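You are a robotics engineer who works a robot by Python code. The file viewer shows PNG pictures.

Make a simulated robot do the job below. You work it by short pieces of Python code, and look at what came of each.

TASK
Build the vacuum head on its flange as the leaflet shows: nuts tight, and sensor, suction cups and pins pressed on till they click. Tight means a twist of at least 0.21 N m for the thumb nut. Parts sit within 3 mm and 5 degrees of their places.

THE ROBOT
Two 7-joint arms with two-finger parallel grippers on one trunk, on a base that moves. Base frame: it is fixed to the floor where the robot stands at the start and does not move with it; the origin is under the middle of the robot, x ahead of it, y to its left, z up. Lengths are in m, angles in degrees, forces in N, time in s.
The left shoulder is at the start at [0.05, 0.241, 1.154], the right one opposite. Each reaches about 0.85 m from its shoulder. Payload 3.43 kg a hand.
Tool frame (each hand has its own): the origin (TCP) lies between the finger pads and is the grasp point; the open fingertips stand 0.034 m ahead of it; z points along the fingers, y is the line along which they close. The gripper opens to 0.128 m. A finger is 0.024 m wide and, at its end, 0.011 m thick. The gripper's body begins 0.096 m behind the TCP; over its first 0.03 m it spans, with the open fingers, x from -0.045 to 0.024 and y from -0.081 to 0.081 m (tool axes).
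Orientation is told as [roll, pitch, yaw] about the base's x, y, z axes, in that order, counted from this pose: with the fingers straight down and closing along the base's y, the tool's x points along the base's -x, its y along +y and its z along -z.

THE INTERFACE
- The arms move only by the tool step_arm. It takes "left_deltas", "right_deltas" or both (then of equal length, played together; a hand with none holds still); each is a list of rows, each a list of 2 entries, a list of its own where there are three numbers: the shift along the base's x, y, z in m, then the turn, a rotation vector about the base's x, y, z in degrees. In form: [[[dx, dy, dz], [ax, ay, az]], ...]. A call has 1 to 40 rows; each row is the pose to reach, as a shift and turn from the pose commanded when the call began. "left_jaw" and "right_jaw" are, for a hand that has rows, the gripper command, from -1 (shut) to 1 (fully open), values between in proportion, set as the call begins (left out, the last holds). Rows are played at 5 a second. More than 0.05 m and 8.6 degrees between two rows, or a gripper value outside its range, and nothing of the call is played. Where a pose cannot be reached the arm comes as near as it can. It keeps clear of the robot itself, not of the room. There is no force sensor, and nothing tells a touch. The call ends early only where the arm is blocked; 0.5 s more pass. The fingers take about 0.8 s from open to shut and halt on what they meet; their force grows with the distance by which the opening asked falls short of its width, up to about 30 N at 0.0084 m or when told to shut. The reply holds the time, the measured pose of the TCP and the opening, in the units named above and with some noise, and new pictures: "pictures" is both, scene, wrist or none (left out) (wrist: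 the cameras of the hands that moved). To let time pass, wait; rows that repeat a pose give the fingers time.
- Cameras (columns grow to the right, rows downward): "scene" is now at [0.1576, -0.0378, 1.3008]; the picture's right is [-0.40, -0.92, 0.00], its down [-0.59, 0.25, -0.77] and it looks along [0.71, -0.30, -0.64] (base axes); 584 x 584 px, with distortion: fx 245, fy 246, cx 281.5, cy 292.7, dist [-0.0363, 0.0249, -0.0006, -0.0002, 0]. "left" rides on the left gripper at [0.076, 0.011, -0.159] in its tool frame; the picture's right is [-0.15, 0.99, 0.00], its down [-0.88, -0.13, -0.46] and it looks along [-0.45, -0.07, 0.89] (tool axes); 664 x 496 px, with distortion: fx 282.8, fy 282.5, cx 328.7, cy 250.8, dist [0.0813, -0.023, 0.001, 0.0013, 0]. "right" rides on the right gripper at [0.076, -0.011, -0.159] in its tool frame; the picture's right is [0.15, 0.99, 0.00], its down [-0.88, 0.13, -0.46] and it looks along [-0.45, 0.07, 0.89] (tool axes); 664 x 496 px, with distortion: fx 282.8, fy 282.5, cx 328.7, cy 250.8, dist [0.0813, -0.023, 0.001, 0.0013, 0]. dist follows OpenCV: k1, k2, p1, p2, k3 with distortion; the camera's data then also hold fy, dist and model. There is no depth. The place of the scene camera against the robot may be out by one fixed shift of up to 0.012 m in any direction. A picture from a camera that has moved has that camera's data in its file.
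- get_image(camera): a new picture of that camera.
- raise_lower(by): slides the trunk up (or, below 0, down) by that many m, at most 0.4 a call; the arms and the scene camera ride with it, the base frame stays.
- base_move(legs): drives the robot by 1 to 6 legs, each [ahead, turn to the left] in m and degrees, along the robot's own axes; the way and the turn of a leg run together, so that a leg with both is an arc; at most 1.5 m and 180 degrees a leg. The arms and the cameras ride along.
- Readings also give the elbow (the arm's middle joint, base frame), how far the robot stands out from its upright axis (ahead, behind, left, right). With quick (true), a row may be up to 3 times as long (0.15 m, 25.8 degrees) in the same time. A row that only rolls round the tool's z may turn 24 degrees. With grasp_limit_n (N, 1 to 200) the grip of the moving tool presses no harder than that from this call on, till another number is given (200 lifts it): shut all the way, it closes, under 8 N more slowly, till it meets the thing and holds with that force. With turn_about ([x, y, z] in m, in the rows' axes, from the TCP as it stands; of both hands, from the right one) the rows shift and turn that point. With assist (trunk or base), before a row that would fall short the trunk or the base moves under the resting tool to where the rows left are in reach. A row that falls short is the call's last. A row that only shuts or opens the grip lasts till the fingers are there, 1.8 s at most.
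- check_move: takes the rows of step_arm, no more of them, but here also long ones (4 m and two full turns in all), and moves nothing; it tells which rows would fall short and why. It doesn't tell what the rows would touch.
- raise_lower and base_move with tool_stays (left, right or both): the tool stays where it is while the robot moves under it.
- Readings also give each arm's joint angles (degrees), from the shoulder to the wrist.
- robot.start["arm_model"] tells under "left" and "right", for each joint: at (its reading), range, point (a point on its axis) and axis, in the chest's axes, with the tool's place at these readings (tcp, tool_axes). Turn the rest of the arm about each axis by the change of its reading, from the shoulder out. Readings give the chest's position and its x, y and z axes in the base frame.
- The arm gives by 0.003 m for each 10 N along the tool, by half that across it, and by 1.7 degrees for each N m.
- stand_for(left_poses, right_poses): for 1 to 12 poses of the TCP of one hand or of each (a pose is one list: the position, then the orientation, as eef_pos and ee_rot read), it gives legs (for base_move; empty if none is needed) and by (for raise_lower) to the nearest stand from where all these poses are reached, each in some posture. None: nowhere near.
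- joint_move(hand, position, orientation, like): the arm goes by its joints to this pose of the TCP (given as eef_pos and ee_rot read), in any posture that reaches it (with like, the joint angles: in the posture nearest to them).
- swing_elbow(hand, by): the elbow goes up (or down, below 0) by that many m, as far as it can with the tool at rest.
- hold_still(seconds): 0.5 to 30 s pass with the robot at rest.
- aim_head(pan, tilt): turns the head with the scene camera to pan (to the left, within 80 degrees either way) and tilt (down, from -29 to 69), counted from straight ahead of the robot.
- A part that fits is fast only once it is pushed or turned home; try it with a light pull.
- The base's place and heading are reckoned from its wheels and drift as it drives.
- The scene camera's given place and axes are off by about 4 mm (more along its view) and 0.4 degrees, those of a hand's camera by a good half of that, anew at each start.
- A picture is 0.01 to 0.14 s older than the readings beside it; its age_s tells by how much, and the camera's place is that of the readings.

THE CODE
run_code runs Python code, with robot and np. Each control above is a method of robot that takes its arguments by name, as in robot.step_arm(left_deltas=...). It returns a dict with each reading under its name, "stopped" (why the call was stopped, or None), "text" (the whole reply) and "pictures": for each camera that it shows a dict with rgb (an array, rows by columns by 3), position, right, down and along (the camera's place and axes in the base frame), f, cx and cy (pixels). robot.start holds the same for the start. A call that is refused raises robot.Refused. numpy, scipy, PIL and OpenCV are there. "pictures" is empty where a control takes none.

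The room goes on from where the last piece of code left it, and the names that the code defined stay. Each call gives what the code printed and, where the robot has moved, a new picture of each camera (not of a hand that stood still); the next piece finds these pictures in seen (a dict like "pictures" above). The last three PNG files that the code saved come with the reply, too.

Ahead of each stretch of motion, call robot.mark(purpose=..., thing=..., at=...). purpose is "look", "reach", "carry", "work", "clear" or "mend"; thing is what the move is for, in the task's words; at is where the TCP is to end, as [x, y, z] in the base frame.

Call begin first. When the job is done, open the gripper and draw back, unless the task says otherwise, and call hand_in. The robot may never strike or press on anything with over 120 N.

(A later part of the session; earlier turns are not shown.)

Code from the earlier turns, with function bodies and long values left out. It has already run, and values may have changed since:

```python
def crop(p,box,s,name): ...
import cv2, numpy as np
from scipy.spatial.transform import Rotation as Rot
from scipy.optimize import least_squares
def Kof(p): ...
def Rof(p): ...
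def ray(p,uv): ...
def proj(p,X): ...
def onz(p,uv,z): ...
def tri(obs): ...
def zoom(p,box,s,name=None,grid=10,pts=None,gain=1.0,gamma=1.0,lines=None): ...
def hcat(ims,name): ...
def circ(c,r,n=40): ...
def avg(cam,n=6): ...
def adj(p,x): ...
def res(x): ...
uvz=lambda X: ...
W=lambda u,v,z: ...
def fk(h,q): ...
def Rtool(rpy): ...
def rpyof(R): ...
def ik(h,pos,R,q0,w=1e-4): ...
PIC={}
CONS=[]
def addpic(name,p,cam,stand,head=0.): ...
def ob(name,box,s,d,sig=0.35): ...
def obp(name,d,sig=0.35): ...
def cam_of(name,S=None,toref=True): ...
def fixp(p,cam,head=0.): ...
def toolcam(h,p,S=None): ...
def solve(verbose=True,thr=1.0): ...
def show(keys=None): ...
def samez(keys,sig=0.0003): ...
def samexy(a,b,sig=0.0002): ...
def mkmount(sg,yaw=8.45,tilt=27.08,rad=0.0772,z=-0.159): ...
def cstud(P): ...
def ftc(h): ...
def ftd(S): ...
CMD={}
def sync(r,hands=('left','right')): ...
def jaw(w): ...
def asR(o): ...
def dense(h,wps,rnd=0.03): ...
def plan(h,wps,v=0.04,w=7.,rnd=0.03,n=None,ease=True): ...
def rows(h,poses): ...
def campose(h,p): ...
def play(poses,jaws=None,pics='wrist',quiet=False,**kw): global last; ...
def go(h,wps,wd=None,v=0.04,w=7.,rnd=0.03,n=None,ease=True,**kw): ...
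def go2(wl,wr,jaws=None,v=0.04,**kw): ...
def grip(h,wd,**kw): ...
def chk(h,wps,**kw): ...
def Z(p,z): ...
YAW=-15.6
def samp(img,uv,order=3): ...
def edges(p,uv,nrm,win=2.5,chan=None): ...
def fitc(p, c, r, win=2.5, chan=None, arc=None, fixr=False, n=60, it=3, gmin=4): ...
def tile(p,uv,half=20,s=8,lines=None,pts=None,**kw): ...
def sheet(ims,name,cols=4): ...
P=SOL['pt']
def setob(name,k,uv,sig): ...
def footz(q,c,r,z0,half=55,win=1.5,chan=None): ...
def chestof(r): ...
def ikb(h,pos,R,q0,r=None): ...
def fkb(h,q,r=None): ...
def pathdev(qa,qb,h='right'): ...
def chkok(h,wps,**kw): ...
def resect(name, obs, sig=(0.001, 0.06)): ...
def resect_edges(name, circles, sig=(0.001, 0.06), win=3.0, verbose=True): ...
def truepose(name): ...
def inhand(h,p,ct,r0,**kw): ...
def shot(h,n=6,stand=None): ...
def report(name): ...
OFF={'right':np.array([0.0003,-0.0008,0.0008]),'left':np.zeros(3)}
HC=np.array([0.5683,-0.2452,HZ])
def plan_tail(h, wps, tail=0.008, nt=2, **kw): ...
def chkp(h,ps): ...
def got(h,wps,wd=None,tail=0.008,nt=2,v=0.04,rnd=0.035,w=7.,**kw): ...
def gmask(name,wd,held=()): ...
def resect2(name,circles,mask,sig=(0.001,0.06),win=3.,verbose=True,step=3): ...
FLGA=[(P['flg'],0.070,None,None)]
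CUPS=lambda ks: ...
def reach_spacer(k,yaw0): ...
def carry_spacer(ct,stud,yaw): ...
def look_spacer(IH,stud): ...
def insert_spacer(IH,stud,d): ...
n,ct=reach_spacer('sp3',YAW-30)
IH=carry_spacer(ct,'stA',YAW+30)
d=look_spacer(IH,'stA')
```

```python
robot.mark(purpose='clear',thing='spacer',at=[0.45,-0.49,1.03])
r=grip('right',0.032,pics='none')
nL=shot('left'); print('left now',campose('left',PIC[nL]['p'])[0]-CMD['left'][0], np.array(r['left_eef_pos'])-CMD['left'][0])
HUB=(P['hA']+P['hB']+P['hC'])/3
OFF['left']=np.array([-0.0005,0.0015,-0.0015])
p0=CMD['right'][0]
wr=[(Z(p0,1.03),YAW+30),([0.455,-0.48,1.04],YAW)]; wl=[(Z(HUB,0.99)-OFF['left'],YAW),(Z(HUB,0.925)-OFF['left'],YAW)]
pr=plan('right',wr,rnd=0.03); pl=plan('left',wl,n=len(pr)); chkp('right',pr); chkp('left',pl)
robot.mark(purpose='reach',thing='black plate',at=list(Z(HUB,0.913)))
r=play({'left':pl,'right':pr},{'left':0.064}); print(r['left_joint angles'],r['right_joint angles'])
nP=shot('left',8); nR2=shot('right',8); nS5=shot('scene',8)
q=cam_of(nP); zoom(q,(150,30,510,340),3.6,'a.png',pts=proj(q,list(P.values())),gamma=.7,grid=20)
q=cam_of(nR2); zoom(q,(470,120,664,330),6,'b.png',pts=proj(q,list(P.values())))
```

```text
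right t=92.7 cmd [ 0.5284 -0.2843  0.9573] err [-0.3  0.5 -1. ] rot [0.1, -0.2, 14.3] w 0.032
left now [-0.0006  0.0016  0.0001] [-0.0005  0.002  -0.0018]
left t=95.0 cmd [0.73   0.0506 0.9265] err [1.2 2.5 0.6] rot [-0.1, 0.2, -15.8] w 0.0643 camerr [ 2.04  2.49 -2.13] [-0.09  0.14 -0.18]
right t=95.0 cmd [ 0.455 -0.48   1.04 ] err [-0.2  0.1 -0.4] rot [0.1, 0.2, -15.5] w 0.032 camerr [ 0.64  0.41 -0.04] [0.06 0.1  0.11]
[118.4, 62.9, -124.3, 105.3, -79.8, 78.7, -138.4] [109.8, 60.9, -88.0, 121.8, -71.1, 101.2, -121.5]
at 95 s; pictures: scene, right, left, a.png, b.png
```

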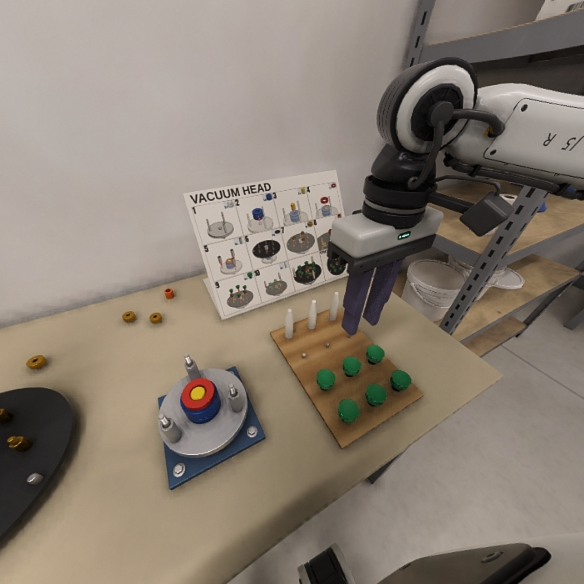

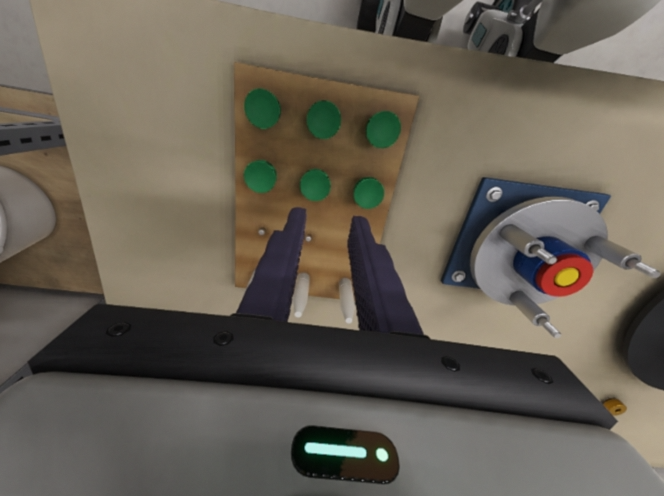

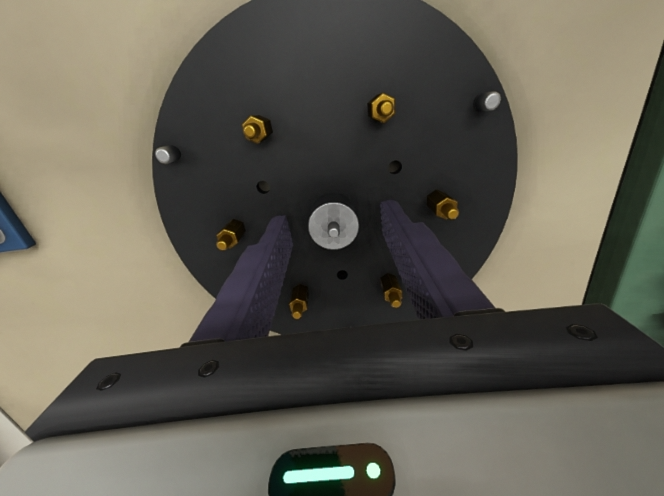

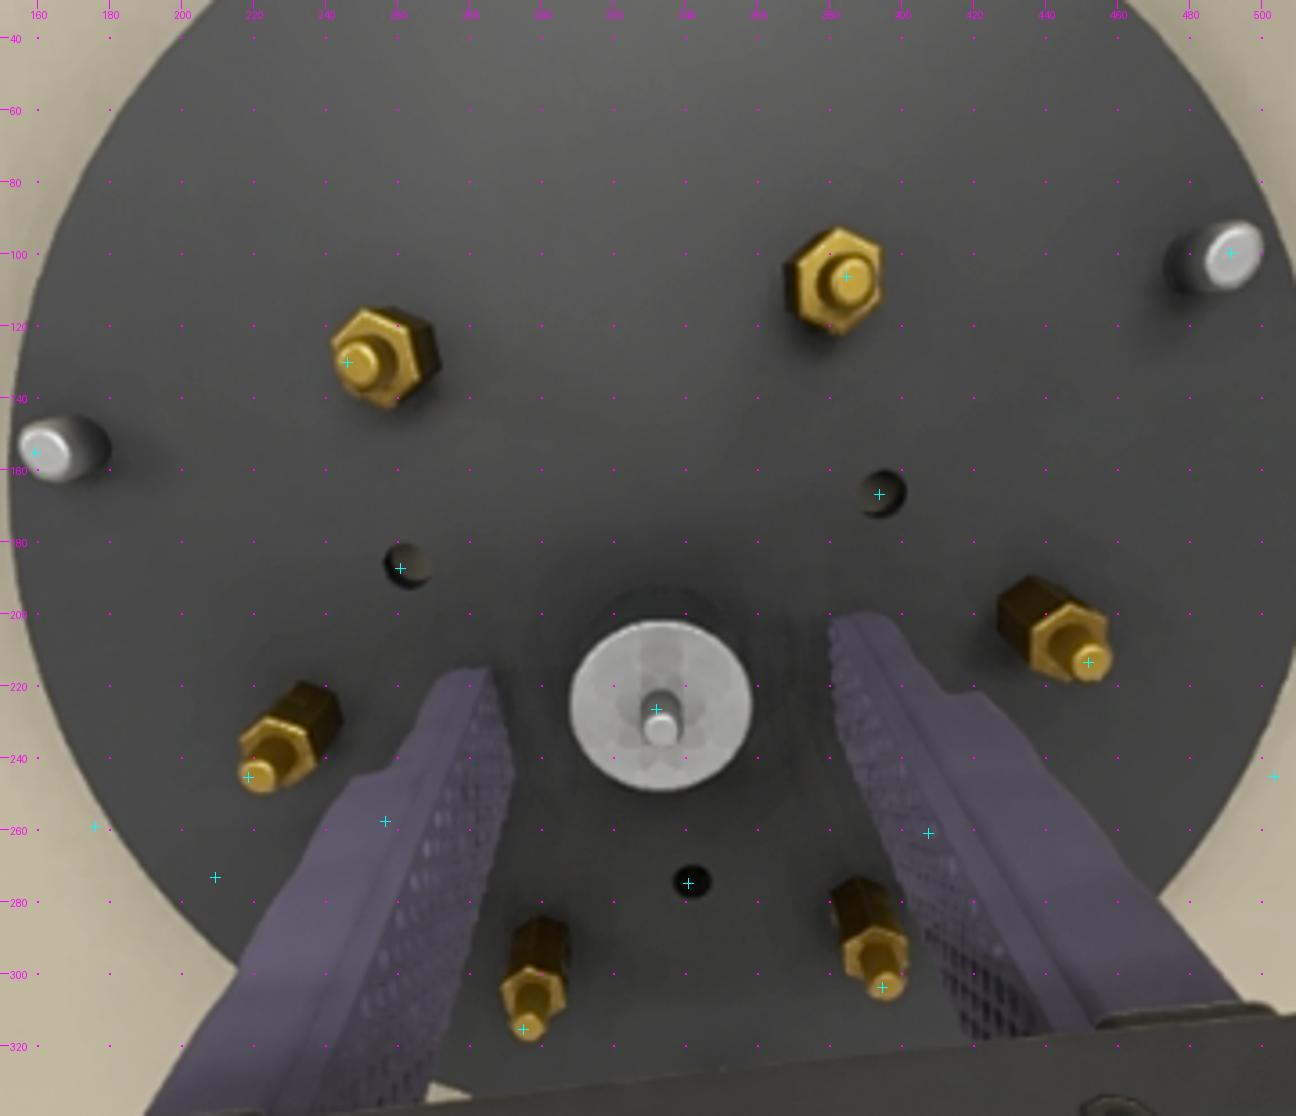

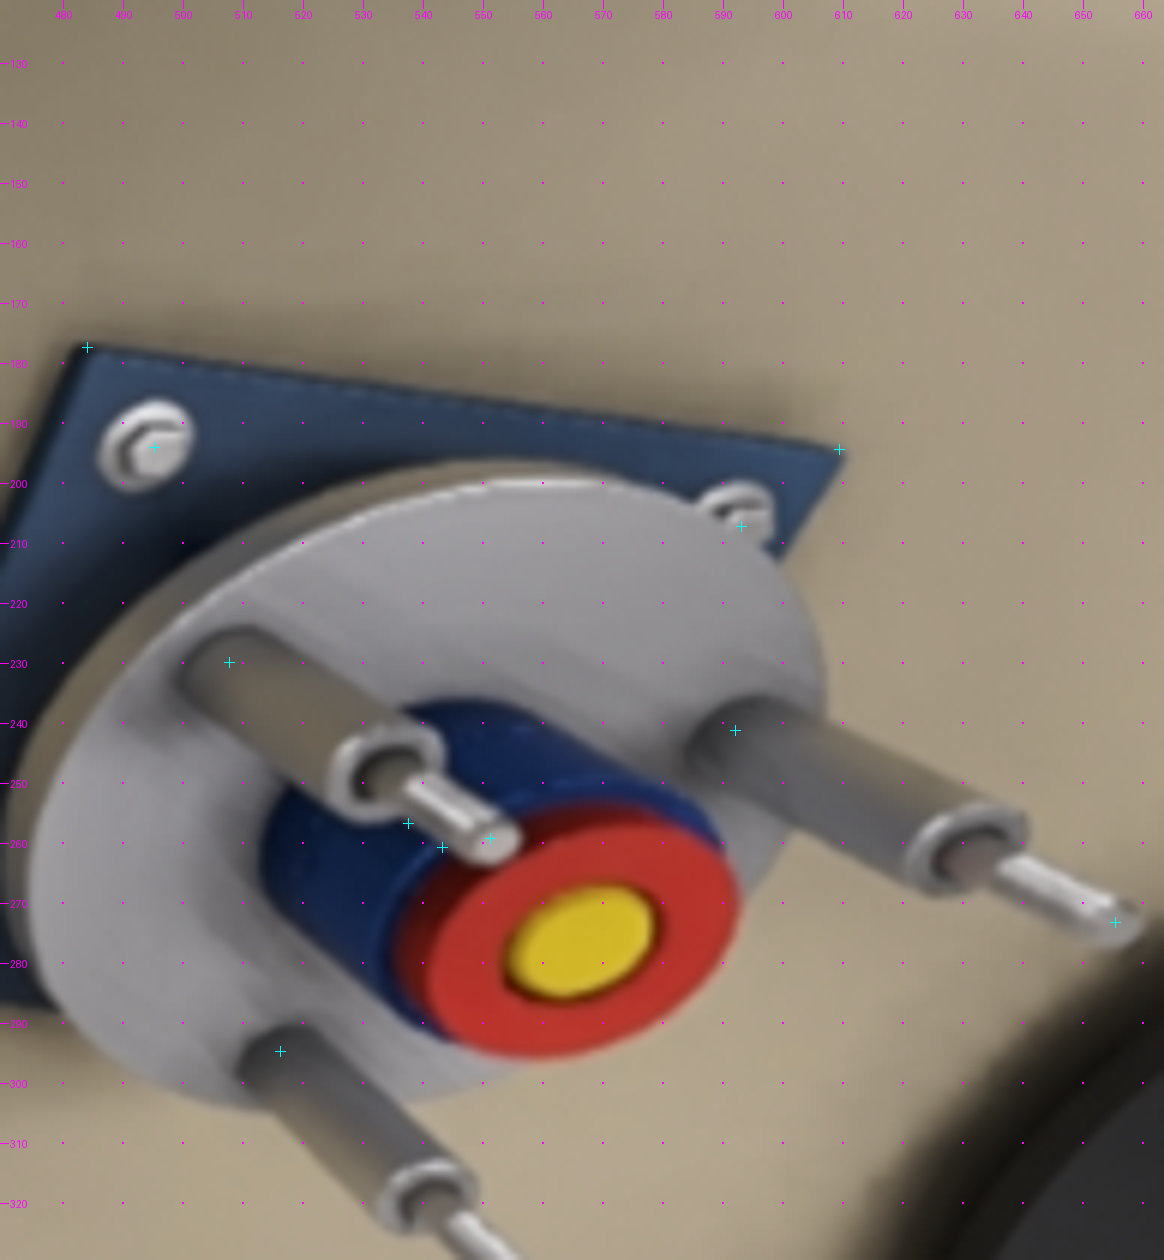

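```python
resect2(nR2,FLGA+CUPS(range(1,7)),gmask(nR2,0.032)); resect2('R118',FLGA,gmask('R118',0.017))
qa_,qb_=cam_of(nR2),cam_of('R118')
for nm_,z0,r0,arcA,arcB in (('ring',0.9415,0.024,(20,130),None),('filter',0.941,0.0105,None,None),('housing',0.9328,0.0278,[(125,25),(-140,25)],(180,110))):
    c=Z(HC,z0)
    for it in range(2):
        fa=fitc(qa_,c,r0,arc=arcA,fixr=(nm_=='housing')); fb=fitc(qb_,c,r0,arc=arcB); c,e=tri([(qa_,fa['uv']),(qb_,fb['uv'])])
    print(nm_,c,e,fa['r'],fb['r'])
for k,(X,Y) in (('stA',(387,773)),('stB',(966,849)),('stC',(428,1197))):
    uv=np.array([470+X/6-.5,120+Y/6-.5]); zs=np.linspace(0.93,0.96,301); e=[np.linalg.norm(proj(qa_,Z(P[k],z))-uv) for z in zs]; print(k,'spacer top',zs[np.argmin(e)],min(e))
ob(nP,(150,30),3.6,{'hA':(408,566),'hB':(883,494),'hC':(692,881),'pgA':(44,453),'pgB':(1234,254),'n210':(356,362),'n150':(852,280),'n90':(1090,662),'n270':(256,776),'n330':(527,1027),'n30':(886,986),'hubpin':(661,729)},0.3)
ob('L2',(220,65),5,{'hubpin':(581,719)},0.4)
for n_ in (nP,'L2'):
    f=fitc(cam_of(n_),P['hub'],0.0175,win=3); setob(n_,'hub',f['uv'],0.2); print('hub',f['c'],f['r'])
def cplate(P):
    c=(P['hA']+P['hB']+P['hC'])/3; o=[P['hub'][:2]-c[:2],P['hubpin'][:2]-c[:2],((P['pgA']+P['pgB']+P['pgC'])/3-c)[:2]]
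    for a,b in (('n30','n210'),('n90','n270'),('n150','n330')): o.append(((P[a]+P[b])/2-c)[:2])
    D=np.linalg.norm(P['stA']-P['stB']); o.append([np.linalg.norm(P[a]-P[b])-D for a,b in (('hA','hB'),('hB','hC'),('hC','hA'))])
    return np.concatenate(o)/1e-4
CONS.append(cplate); P['hubpin']=P['hub']+[0,0,0.012]
s=solve(); show(['hA','hB','hC','hub','hubpin','n30','n90','n150','n210','n270','n330','pgA','pgB','pgC','flg','stA','stB','stC']); tp,tR=report(nP); print(tR.T@(P['hub']-tp))
f=fitc(cam_of(nP),Z(P['hub'],P['hA'][2]),0.124,win=4,arc=[(100,40),(-100,40)]); print('rim',f['c'],f['r'])
for k in ('hA','hB','hC'): f=fitc(cam_of(nP),P[k],0.0048,win=2); print(k,f['c'],f['r'])
```

```text
R131 pn [-0.54 -0.43  0.27] [0.001 0.041 0.009] n 181 med px 0.14
R118 pn [-1.12 -0.73  0.2 ] [-0.001  0.015 -0.001] n 94 med px 0.21
ring [ 0.568  -0.2458  0.9422] [[-0.2, 0.2], [0.2, -0.4]] 0.023859870701200166 0.024593531008493708
filter [ 0.567  -0.2455  0.9422] [[0.1, -0.1], [-0.1, 0.2]] 0.010674415840090452 0.010897453960253989
housing [ 0.5671 -0.2453  0.9356] [[0.1, -0.1], [-0.1, 0.2]] 0.0278 0.027673340510300518
stA spacer top 0.9435 0.2309422309731411
stB spacer top 0.9435 0.11054186253205546
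stC spacer top 0.9433 0.04392210690629667
hub [0.7296 0.0531 0.9012] 0.01699211789280374
hub [0.7297 0.0521 0.9012] 0.01720865651913033
cost 174.4 dof 427
left [-3.3   0.08  4.45] [-0.11  -0.152 -0.037] sd [0.38 0.57 1.42]
right [ 0.66 -1.56 -2.47] [-0.123  0.133 -0.033] sd [0.37 0.55 1.45]
scene [-0.23  0.73  3.53] [-0.239 -0.435  0.078] sd [2.69 2.7  3.89]
shift [ 2.1521  0.1617 -5.5303] stand {0: array([ 0.0031, -0.0022,  0.005 ])}
hA [0.69   0.0141 0.875 ] [0.87 0.57 1.42]
hB [0.7159 0.1059 0.875 ] [0.91 0.65 1.42]
hC [0.7825 0.0376 0.875 ] [0.92 0.62 1.42]
hub [0.7295 0.0526 0.9013] [0.9  0.61 1.45]
hubpin [0.7295 0.0526 0.9107] [0.9  0.61 1.49]
n30 [0.8035 0.0712 0.9074] [0.98 0.67 1.39]
n90 [0.7501 0.1259 0.9074] [0.95 0.7  1.39]
n150 [0.6762 0.1072 0.9074] [0.89 0.65 1.39]
n210 [0.6554 0.0338 0.9074] [0.85 0.58 1.39]
n270 [ 0.7087 -0.0209  0.9074] [0.87 0.56 1.39]
n330 [ 0.7827 -0.0021  0.9075] [0.93 0.6  1.39]
pgA [ 0.6456 -0.0292  0.8885] [0.84 0.54 1.4 ]
pgB [0.7004 0.1661 0.8885] [0.94 0.75 1.4 ]
pgC [0.8423 0.0208 0.8885] [1.02 0.67 1.4 ]
flg [ 0.5679 -0.2456  0.8984] [0.78 0.44 1.39]
stA [ 0.5287 -0.2841  0.9668] [0.77 0.44 1.36]
stB [ 0.5542 -0.1922  0.9668] [0.79 0.45 1.36]
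stC [ 0.6209 -0.2603  0.9668] [0.8  0.46 1.36]
L130 true [0.7317 0.0527 0.9249] [ -0.13   0.12 -15.77] true-cmd [ 1.74  2.13 -1.56]
[ 0.002  -0.0007  0.0236]
Traceback (most recent call last):
  File "code55", line 22, in <module>
    f=fitc(cam_of(nP),Z(P['hub'],P['hA'][2]),0.124,win=4,arc=[(100,40),(-100,40)]); print('rim',f['c'],f['r'])
IndexError: too many indices for array: array is 1-dimensional, but 2 were indexed
at 95 s; pictures: none, as the robot has not moved
```

```python
for rr in (0.118,0.121,0.124,0.127,0.13):
    try:
        f=fitc(cam_of('L2'),Z(P['hub'],P['hA'][2]),rr,win=4,arc=[(180,100),(0,20)]); print('rim',rr,f['c'],f['r'],f['n'],f['rms'])
    except Exception as ex: print(rr,ex)
for k in ('hA','hB','hC'): f=fitc(cam_of(nP),P[k],0.0048,win=2); print(k,f['c'],f['r'])
d=Z(P['hub'],0.9128)-tp; tg=CMD['left'][0]+d
robot.mark(purpose='reach',thing='black plate',at=list(tg))
r=go('left',[(tg,YAW)],v=0.006,pics='none')
r=grip('left',0.0,grasp_limit_n=200)
nG=shot('left',8); q=cam_of(nG); zoom(q,(130,10,530,340),3.3,'a.png',pts=proj(q,list(P.values())),gamma=.7,grid=20)
```

```text
rim 0.118 [0.7347 0.0459 0.875 ] 0.11610137055597512 6 0.6045707206716462
rim 0.121 [0.7382 0.0497 0.875 ] 0.12193721771174244 32 0.11202154478664894
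rim 0.124 [0.7339 0.0508 0.875 ] 0.12624617857163709 33 0.11436782011514657
rim 0.127 [0.7302 0.0524 0.875 ] 0.130228215131007 60 0.11338777466628203
rim 0.13 [0.7302 0.0524 0.875 ] 0.13022823315499776 60 0.11317947136332829
hA [0.6902 0.0143 0.875 ] 0.004675139700388273
hB [0.7161 0.106  0.875 ] 0.00457744566832034
hC [0.7827 0.0376 0.875 ] 0.004649029796828745
left t=96.0 cmd [0.7278 0.0505 0.9144] err [1.  0.6 0.4] rot [-0.1, 0.2, -15.8] w 0.0643
left t=97.3 cmd [0.7278 0.0505 0.9144] err [ 1.1  0.8 -0.1] rot [0.2, 0.2, -15.8] w 0.0335 camerr [1.06 1.51 0.61] [ 0.19  0.11 -0.34]
at 97 s; pictures: scene, left, a.png
```

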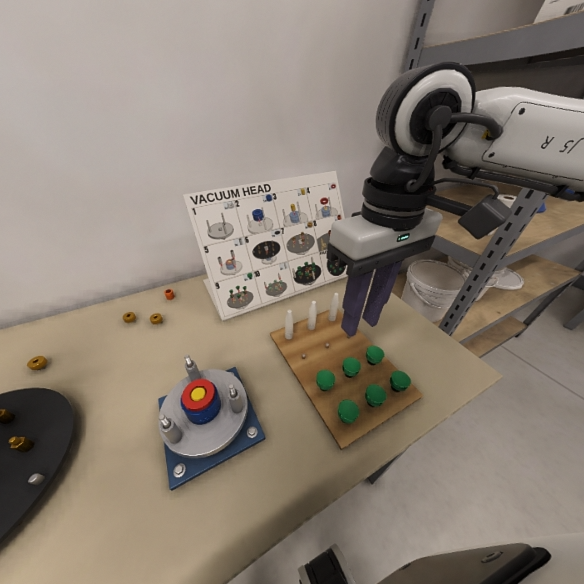

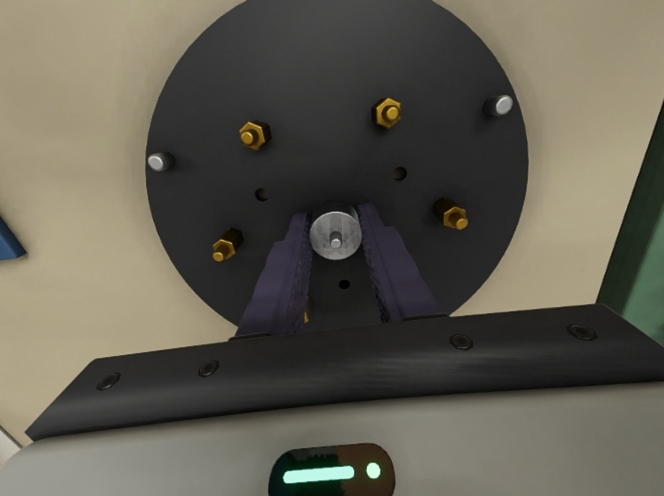

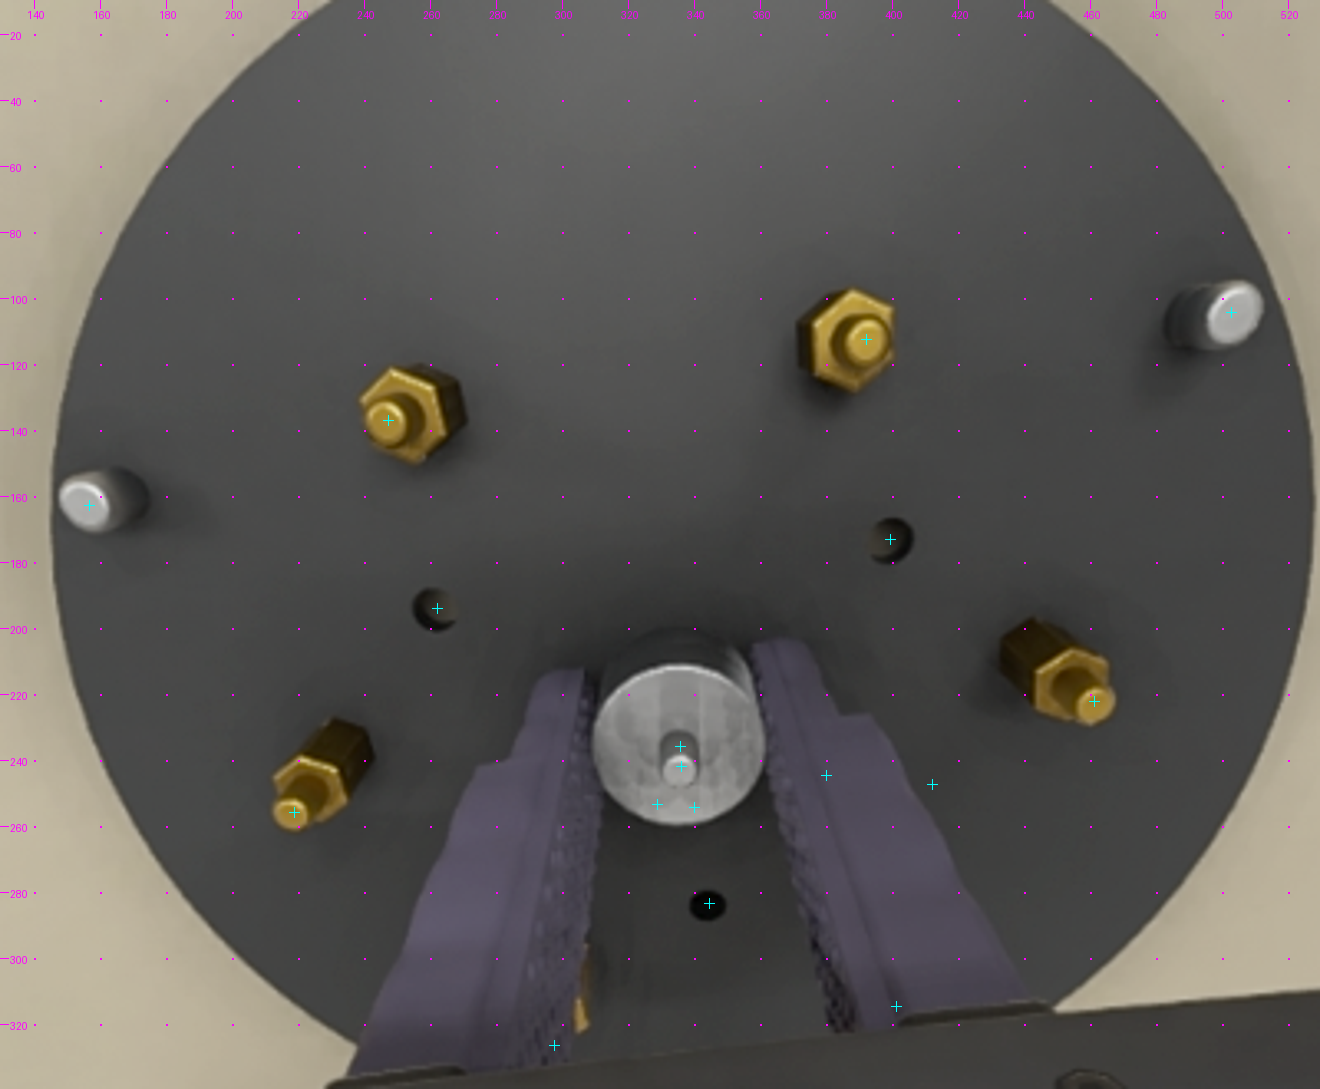

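```python
c0=Z(P['hub'],P['hA'][2]); a0=np.mean([np.arctan2(*(P[k]-c0)[[1,0]])-np.radians(a) for k,a in (('pgC',0),('pgB',120),('pgA',-120))]); print('plate yaw',np.degrees(a0))
sa=np.mean([np.arctan2(*(P[k]-P['flg'])[[1,0]])-np.radians(a) for k,a in (('stC',0),('stB',120),('stA',-120))]); print('stud yaw',np.degrees(sa))
rad=lambda ks:np.mean([np.linalg.norm((P[k]-c0)[:2]) for k in ks])
rh,rn,rp=rad(['hA','hB','hC']),rad(['n30','n90','n150','n210','n270','n330']),rad(['pgA','pgB','pgC']); print(rh,rn,rp)
pol=lambda r,a,z:np.array([r*np.cos(np.radians(a)),r*np.sin(np.radians(a)),z])
PM={'hC':pol(rh,0,0),'hB':pol(rh,120,0),'hA':pol(rh,-120,0),'hub':pol(0,0,P['hub'][2]-c0[2]),'hubpin':pol(0,0,P['hubpin'][2]-c0[2]),'c':np.zeros(3)}
for a in range(30,360,60): PM['n%d'%a]=pol(rn,a,P['n30'][2]-c0[2])
for k,a in (('pgC',0),('pgB',120),('pgA',-120)): PM[k]=pol(rp,a,P['pgA'][2]-c0[2])
print(PM)
for n_ in ('R123','R9','R118'):
    q=cam_of(n_); 
    for z0 in (0.865,0.868): print(n_,'underside',footz(q,c0,0.13,z0,half=25,win=2.5)[0])
q=cam_of('R123'); zoom(q,(490,120,620,330),5,'b.png',lines=[proj(q,circ(c0,0.13,120)),proj(q,circ(c0-[0,0,0.008],0.13,120))],gamma=.6)
lib9=r'''
def rigid_edges(q,model,R0_,t0,mask,win=3.,sig=(0.004,1.0),verbose=True):
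    # model: list of (centre, radius, arc, chan) in the part's frame (z up); fits R,t so that X=R@x+t, seen by camera q
    x=np.zeros(6); RT=lambda x:(cv2.Rodrigues(x[3:].copy())[0]@R0_,t0+x[:3])
    for it in range(4):
        R,t=RT(x); items=[]; co=R.T@(q['position']-t)
        for c,r,arc,chan in model:
            c=np.array(c); d=c-co; a0=np.arctan2(d[1],d[0])
            if (R@d)@q['along']/np.linalg.norm(d)<0.45: continue
            arcs=[(0,172)] if arc is None else ([arc] if np.isscalar(arc[0]) else arc)
            st=5 if r>0.03 else (15 if r>0.01 else 25)
            tt=np.concatenate([np.radians(np.linspace(m-hf,m+hf,max(4,int(2*hf/st)))) for m,hf in arcs])+a0
            e=np.c_[np.cos(tt),np.sin(tt),0*tt]; X=c+r*e; pr=lambda X:proj(q,X@R.T+t)
            uv=pr(X); T=pr(X+1e-4*np.c_[-e[:,1],e[:,0],0*tt])-uv
            N=np.c_[T[:,1],-T[:,0]]; N/=np.linalg.norm(N,axis=1)[:,None]; N*=np.sign(((pr(X+1e-4*e)-uv)*N).sum(1))[:,None]
            H,W_=mask.shape; ins=(uv[:,0]>6)&(uv[:,0]<W_-7)&(uv[:,1]>6)&(uv[:,1]<H-7)
            ins[ins]&=mask[uv[ins,1].round().astype(int),uv[ins,0].round().astype(int)]==0
            if ins.sum()<3: continue
            X,uv,N=X[ins],uv[ins],N[ins]
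            Ee,g=edges(q,uv,N,win if it<2 else 1.5,chan); m=g>4; items.append((X[m],Ee[m],N[m]))
        X=np.concatenate([i[0] for i in items]); E=np.concatenate([i[1] for i in items]); N=np.concatenate([i[2] for i in items])
        def f(x):
            R,t=RT(x); e=((proj(q,X@R.T+t)-E)*N).sum(1)/(0.8 if it==0 else 0.4)
            return np.r_[np.sign(e)*np.sqrt(np.log1p(e*e)),x[:3]/sig[0],x[3:]/np.radians(sig[1])]
        s=least_squares(f,x,x_scale=1e-3); x=s.x
    if verbose: print('fit d',(x[:3]*1e3).round(2),np.degrees(x[3:]).round(2),'n',len(X),'med px',round(float(np.median(np.abs(s.fun[:-6])))*0.4,2))
    return (*RT(x),E)
'''
open('lib9.py','w').write(lib9); exec(lib9)
for k in ('pgA','pgB','n210','n150','n90'): f=fitc(cam_of(nP),P[k],0.0045 if k[0]=='p' else 0.0037,win=2,arc=(0,120)); print(k,(f['c']-P[k])*1e3,f['r'])
```

```text
plate yaw -15.676640551564313
stud yaw -15.562384656733235
0.055062311092784366 0.07629565021095329 0.11720503368693287
{'hC': array([0.0551, 0.    , 0.    ]), 'hB': array([-0.0275,  0.0477,  0.    ]), 'hA': array([-0.0275, -0.0477,  0.    ]), 'hub': array([0.    , 0.    , 0.0264]), 'hubpin': array([0.    , 0.    , 0.0358]), 'c': array([0., 0., 0.]), 'n30': array([0.0661, 0.0381, 0.0325]), 'n90': array([0.    , 0.0763, 0.0325]), 'n150': array([-0.0661,  0.0381,  0.0325]), 'n210': array([-0.0661, -0.0381,  0.0325]), 'n270': array([-0.    , -0.0763,  0.0325]), 'n330': array([ 0.0661, -0.0381,  0.0325]), 'pgC': array([0.1172, 0.    , 0.0136]), 'pgB': array([-0.0586,  0.1015,  0.0136]), 'pgA': array([-0.0586, -0.1015,  0.0136])}
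R123 underside 0.8676931021549474
R123 underside 0.8676929973973191
R9 underside 0.8668641921477063
R9 underside 0.8668652713340389
R118 underside 0.8650987104088533
R118 underside 0.8684055969656008
pgA [0.2489 0.0848 0.    ] 0.004190454006309323
pgB [0.2964 0.0873 0.    ] 0.004177895613401756
n210 [-0.7613  1.2851  0.    ] 0.004041708942330927
Traceback (most recent call last):
  File "code57", line 44, in <module>
    for k in ('pgA','pgB','n210','n150','n90'): f=fitc(cam_of(nP),P[k],0.0045 if k[0]=='p' else 0.0037,win=2,arc=(0,120)); print(k,(f['c']-P[k])*1e3,f['r'])
                                                  ~~~~^^^^^^^^^^^^^^^^^^^^^^^^^^^^^^^^^^^^^^^^^^^^^^^^^^^^^^^^^^^^^^^^^^^
IndexError: too many indices for array: array is 1-dimensional, but 2 were indexed
at 97 s; pictures: b.png
```

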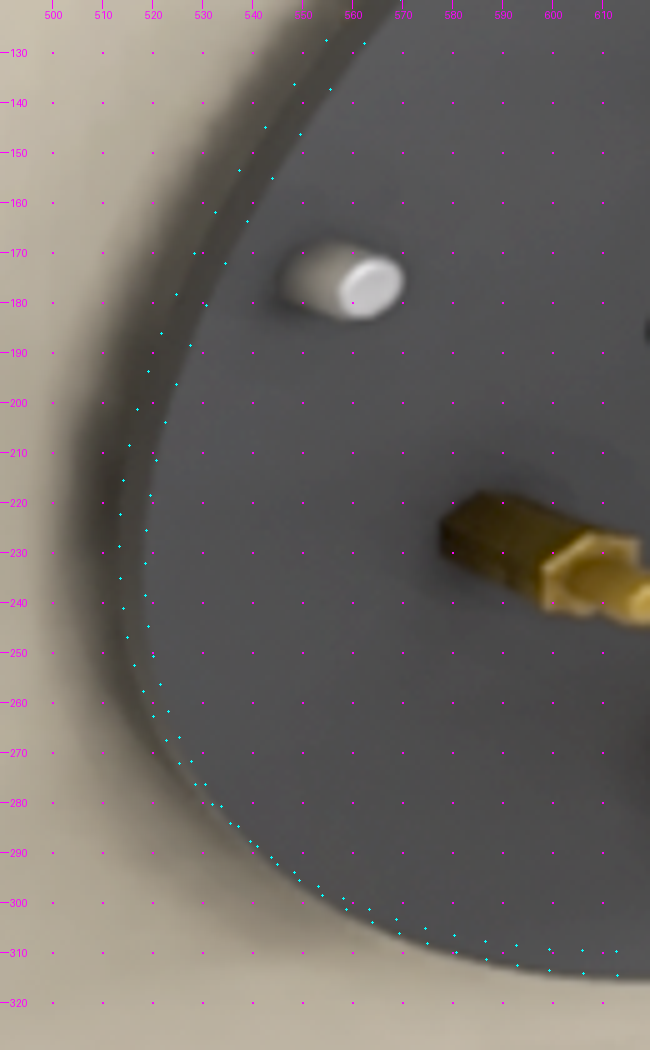

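```python
PMOD=[(PM['c'],0.1302,None,None),(PM['hub'],0.0171,None,None)]+[(PM[k],0.00463,None,None) for k in ('hA','hB','hC')]+[(PM[k],0.0042,(0,120),None) for k in ('pgA','pgB','pgC')]
RZ=lambda a:Rot.from_euler('z',a,degrees=True).as_matrix()
def plate_in_hand(n,R0_=None,t0=None,**kw):
    q=toolcam('left',PIC[n]['p'])
    if R0_ is None: R0_=np.diag([-1.,1,-1]); t0=np.array([0,0,0.0395])
    R,t,E=rigid_edges(q,PMOD,R0_,t0,gmask(n,0.0335),**kw); print('plate in hand',t*1e3,np.degrees(Rot.from_matrix(R@np.diag([-1.,1,-1])).as_rotvec())); return R,t,E
Rp,tp_,E=plate_in_hand(nG)
Rwant=RZ(np.degrees(sa))@Rp.T; print('tool rpy wanted',rpyof(Rwant))
yawP=rpyof(Rwant)[2]+0.2
tg=Z(P['flg'],0.9668+0.008+0.008)-asR(yawP)@tp_-np.array([0.001,0.0015,0.0]); print(tg)
p0=CMD['left'][0]
robot.mark(purpose='carry',thing='black plate',at=list(Z(tg,0.991)))
r=got('left',[(Z(p0,1.05),None),(Z(tg,1.052),yawP),(tg,yawP)],v=0.03,rnd=0.03,nt=3,tail=0.01); print(r['left_joint angles'])
nH=shot('left',10); nHr=shot('right',8); nHs=shot('scene',8)
Rp,tp_,E=plate_in_hand(nH,Rp,tp_)
```

```text
fit d [-0.75  0.32 -0.22] [ 0.07 -0.28 -0.1 ] n 108 med px 0.12
plate in hand [-0.7534  0.3209 39.2845] [ 0.0688 -0.2834 -0.0992]
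tool rpy wanted [  0.0685   0.2835 -15.6614]
[ 0.5661 -0.2472  1.0221]
left t=102.4 cmd [ 0.5661 -0.2472  1.0221] err [ 1.5  1.4 -0.6] rot [0.2, -0.1, -15.6] w 0.0335 camerr [ 1.97  1.88 -0.98] [ 0.06 -0.19 -0.22]
[121.8, 13.7, -105.8, 100.8, -60.7, 78.2, -96.2]
fit d [-0.    0.06 -0.01] [ 0.04 -0.03 -0.06] n 108 med px 0.14
plate in hand [-0.7557  0.3776 39.2698] [ 0.1117 -0.311  -0.1575]
at 102 s; pictures: scene, left
```

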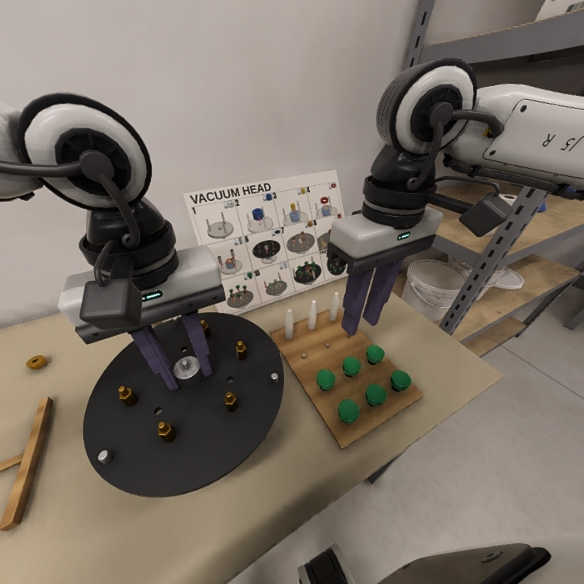

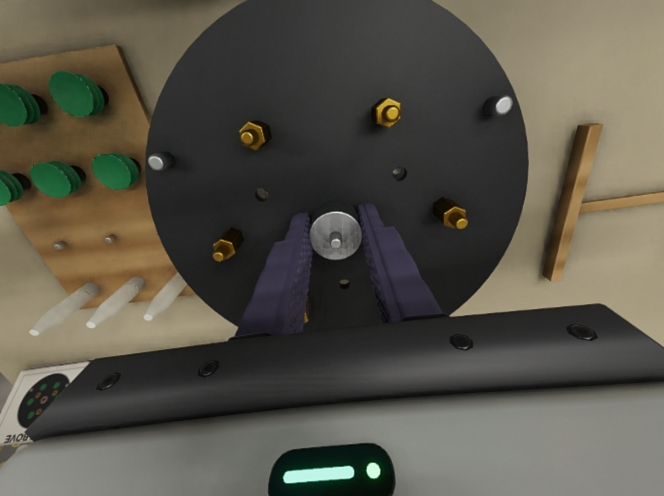

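```python
def plate_world(nH,nHr,nHs,Rp,tp_,pic=True):
    M=gmask(nH,0.0335); qq=toolcam('left',PIC[nH]['p']); cv2.fillPoly(M,[np.round(proj(qq,circ([0,0,0],0.134,80)@Rp.T+tp_)).astype(np.int32)],1)
    E=resect2(nH,CUPS([1,2,4,5,6]),M); tp,tR=report(nH)
    Rw,tw=tR@Rp,tp+tR@tp_; out=[(Rw,tw)]
    print('left : centre off',((tw-P['flg'])*1e3).round(2),'rot',np.degrees(Rot.from_matrix(Rw@RZ(np.degrees(sa)).T).as_rotvec()).round(2))
    ims=[]
    for n_,nm_ in ((nHr,'right'),(nHs,'scene')):
        M=gmask(n_,0.032) if nm_=='right' else np.zeros((584,584),np.uint8)
        M2=M.copy(); cv2.fillPoly(M2,[np.round(proj(cam_of(n_),circ(tw,0.135,80))).astype(np.int32)],1)
        resect2(n_,CUPS(range(1,7)),M2,sig=(0.001,0.06) if nm_=='right' else (0.002,0.08))
        R,t,E2=rigid_edges(cam_of(n_),[(PM['c'],0.1302,(0,120),None)]+PMOD[1:],Rw,tw,M,sig=(0.002,0.15),win=2.5)
        print(nm_,': centre off',((t-P['flg'])*1e3).round(2),'rot',np.degrees(Rot.from_matrix(R@RZ(np.degrees(sa)).T).as_rotvec()).round(2)); out.append((R,t))
        if pic: ims.append(zoom(cam_of(n_),(440,130,664,400) if nm_=='right' else (75,300,300,500),3,lines=[E2],pts=proj(cam_of(n_),np.array(list(PM.values()))@Rw.T+tw),gamma=.7,grid=0))
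    if pic:
        hcat(ims,'b.png'); q=cam_of(nH)
        hcat([tile(q,proj(q,Rw@PM['h'+k]+tw),12,18,lines=[proj(q,circ(P['st'+k],0.0036,24))],gamma=.55,grid=0) for k in 'ABC'],'a.png')
        zoom(q,(0,30,200,345),4,'c.png',pts=proj(q,[P[k] for k in P if k[:3] in('pin','cup','boa')]+[Z(P['sp1'],0.857),Z(P['sp2'],0.857)]),lines=[E])
    return out
o=plate_world(nH,nHr,nHs,Rp,tp_)
```

```text
L134 pn [-0.62 -1.4   0.79] [-0.026  0.025  0.011] n 45 med px 0.12
L134 true [ 0.5674 -0.2468  1.0219] [  0.07  -0.15 -15.67] true-cmd [ 1.28  0.41 -0.22]
left : centre off [ 0.41 -1.02 84.16] rot [-0.16 -0.43  0.05]
R135 pn [-0.81 -0.47 -0.01] [-0.009  0.015 -0.019] n 84 med px 0.12
fit d [ 0.47  1.12 -0.15] [-0.1  -0.07 -0.11] n 45 med px 0.19
right : centre off [ 0.89  0.1  84.01] rot [-0.26 -0.5  -0.06]
S136 pn [ 1.47 -0.05 -0.52] [-0.006 -0.007  0.011] n 84 med px 0.12
fit d [-0.05 -0.17 -0.19] [ 0.09  0.03 -0.01] n 125 med px 0.14
scene : centre off [ 0.36 -1.19 83.96] rot [-0.07 -0.4   0.04]
at 102 s; pictures: b.png, a.png, c.png
```

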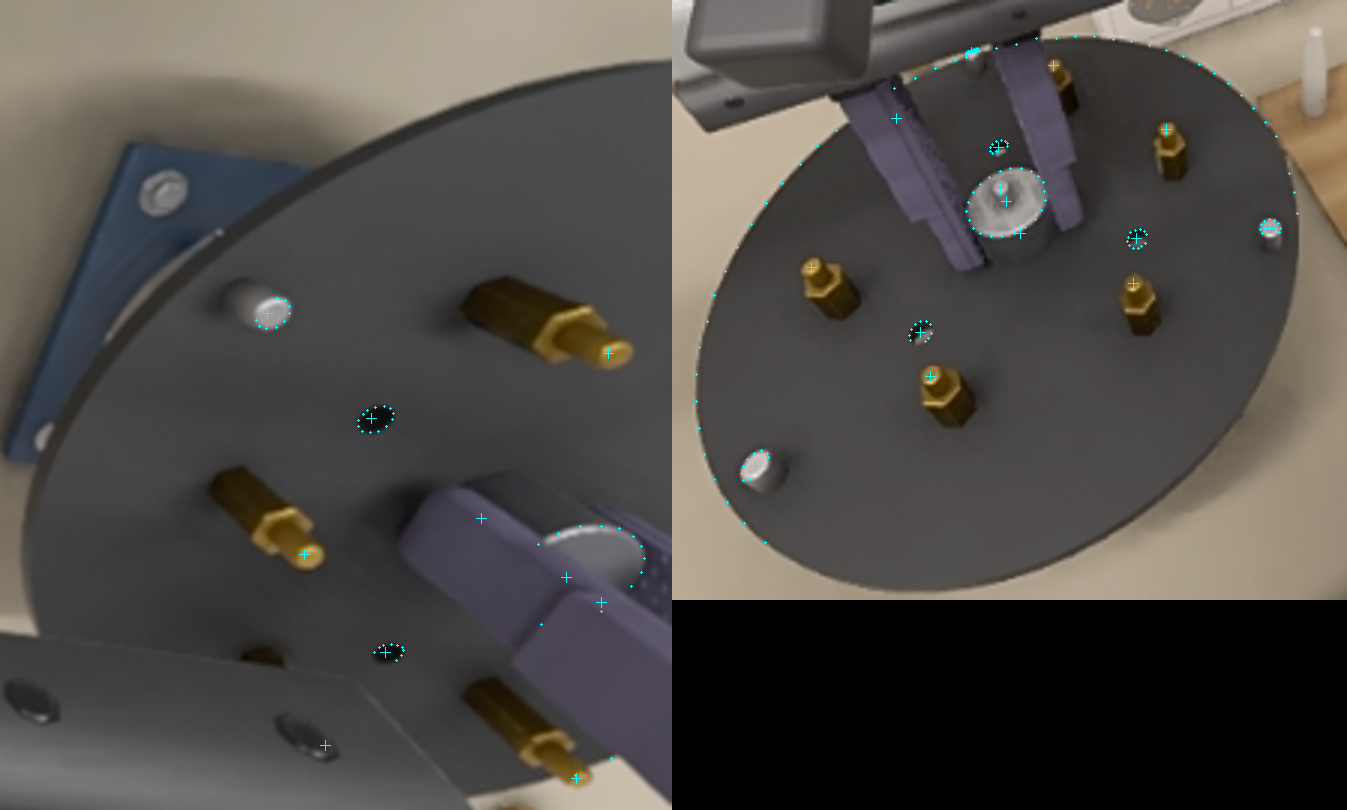

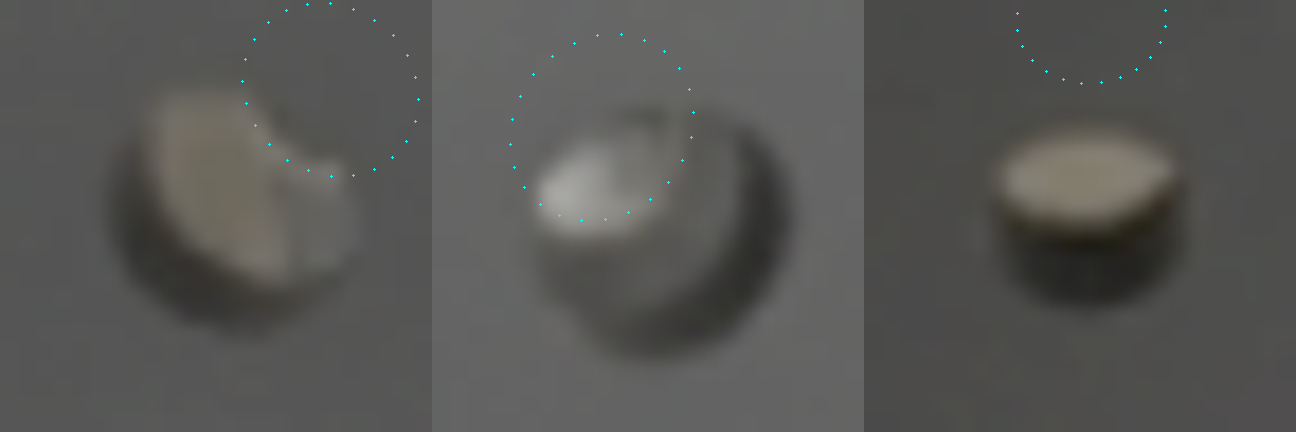

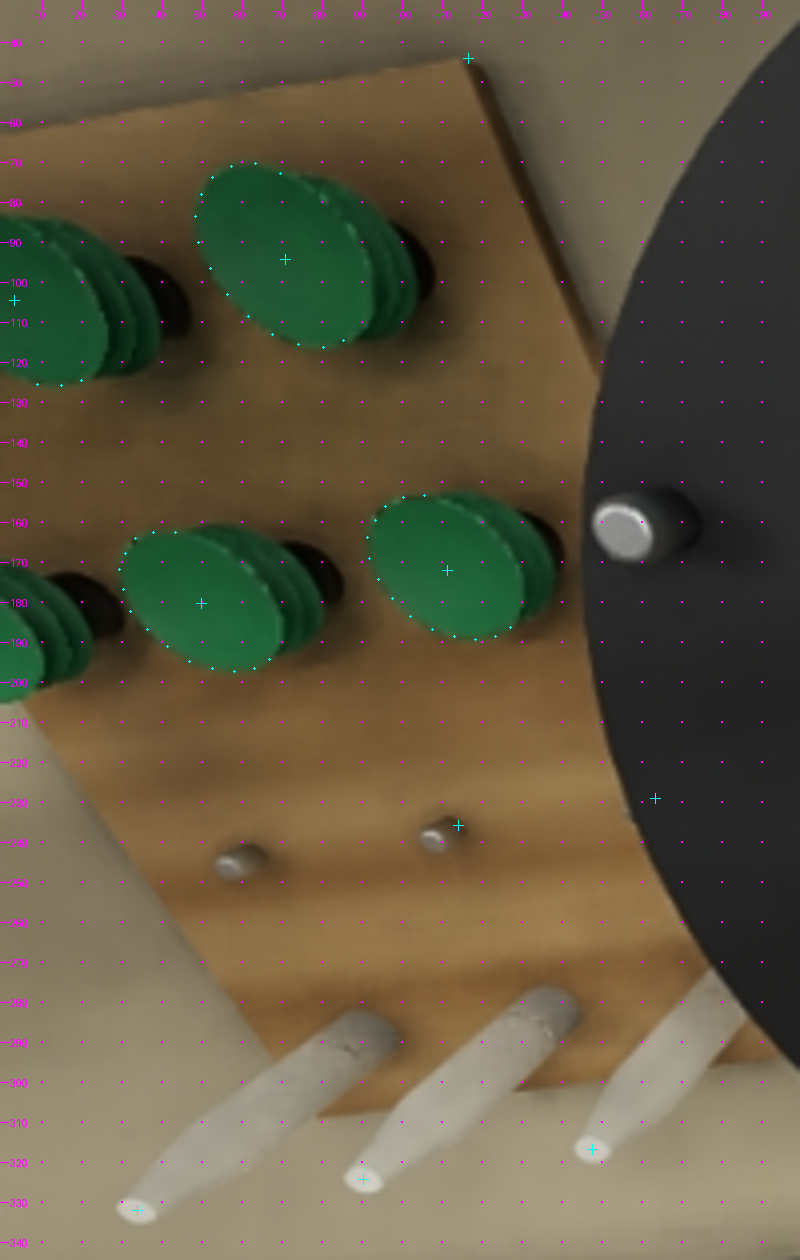

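```python
p0,R_=CMD['left']; dR=Rot.from_rotvec(np.radians([0.12,0.35,0])).as_matrix(); Rn=dR@R_
d=np.array([-0.0005,0.0009,0])-(Rn-R_)@tp_; d[2]=0
r=go('left',[(p0+d+[0,0,-0.004],Rn),(p0+d+[0,0,-0.0135],Rn)],v=0.003,rnd=0.002)
nH=shot('left',8); nHr=shot('right',6); nHs=shot('scene',6)
Rp,tp_,E=plate_in_hand(nH,Rp,tp_); o=plate_world(nH,nHr,nHs,Rp,tp_)
```

```text
left t=104.1 cmd [ 0.5658 -0.2464  1.0086] err [1.5 1.5 0.9] rot [0.4, 0.2, -15.8] w 0.0335 camerr [0.86 1.22 0.65] [ 0.23 -0.13 -0.28]
fit d [-0.02 -0.02 -0.02] [-0.02 -0.02 -0.03] n 88 med px 0.13
plate in hand [-0.773   0.354  39.2534] [ 0.0909 -0.3351 -0.1835]
L137 pn [-0.14 -0.73 -0.42] [0.008 0.001 0.018] n 42 med px 0.09
L137 true [ 0.5666 -0.2458  1.0088] [  0.29   0.31 -15.72] true-cmd [0.73 0.54 0.23]
left : centre off [-0.65  0.12 71.11] rot [ 0.18 -0.08  0.02]
R138 pn [-0.8  -0.55  0.1 ] [-0.017  0.017 -0.002] n 84 med px 0.12
fit d [ 0.79  0.75 -0.65] [ 0.02  0.01 -0.1 ] n 47 med px 0.18
right : centre off [ 0.13  0.88 70.46] rot [ 0.21 -0.07 -0.07]
S139 pn [ 1.32 -0.12 -0.55] [-0.008 -0.008  0.018] n 84 med px 0.13
fit d [-0.07 -0.52 -0.32] [ 0.09 -0.01 -0.06] n 116 med px 0.17
scene : centre off [-0.73 -0.4  70.79] rot [ 0.28 -0.09 -0.03]
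at 104 s; pictures: scene, left, b.png, a.png, c.png
```

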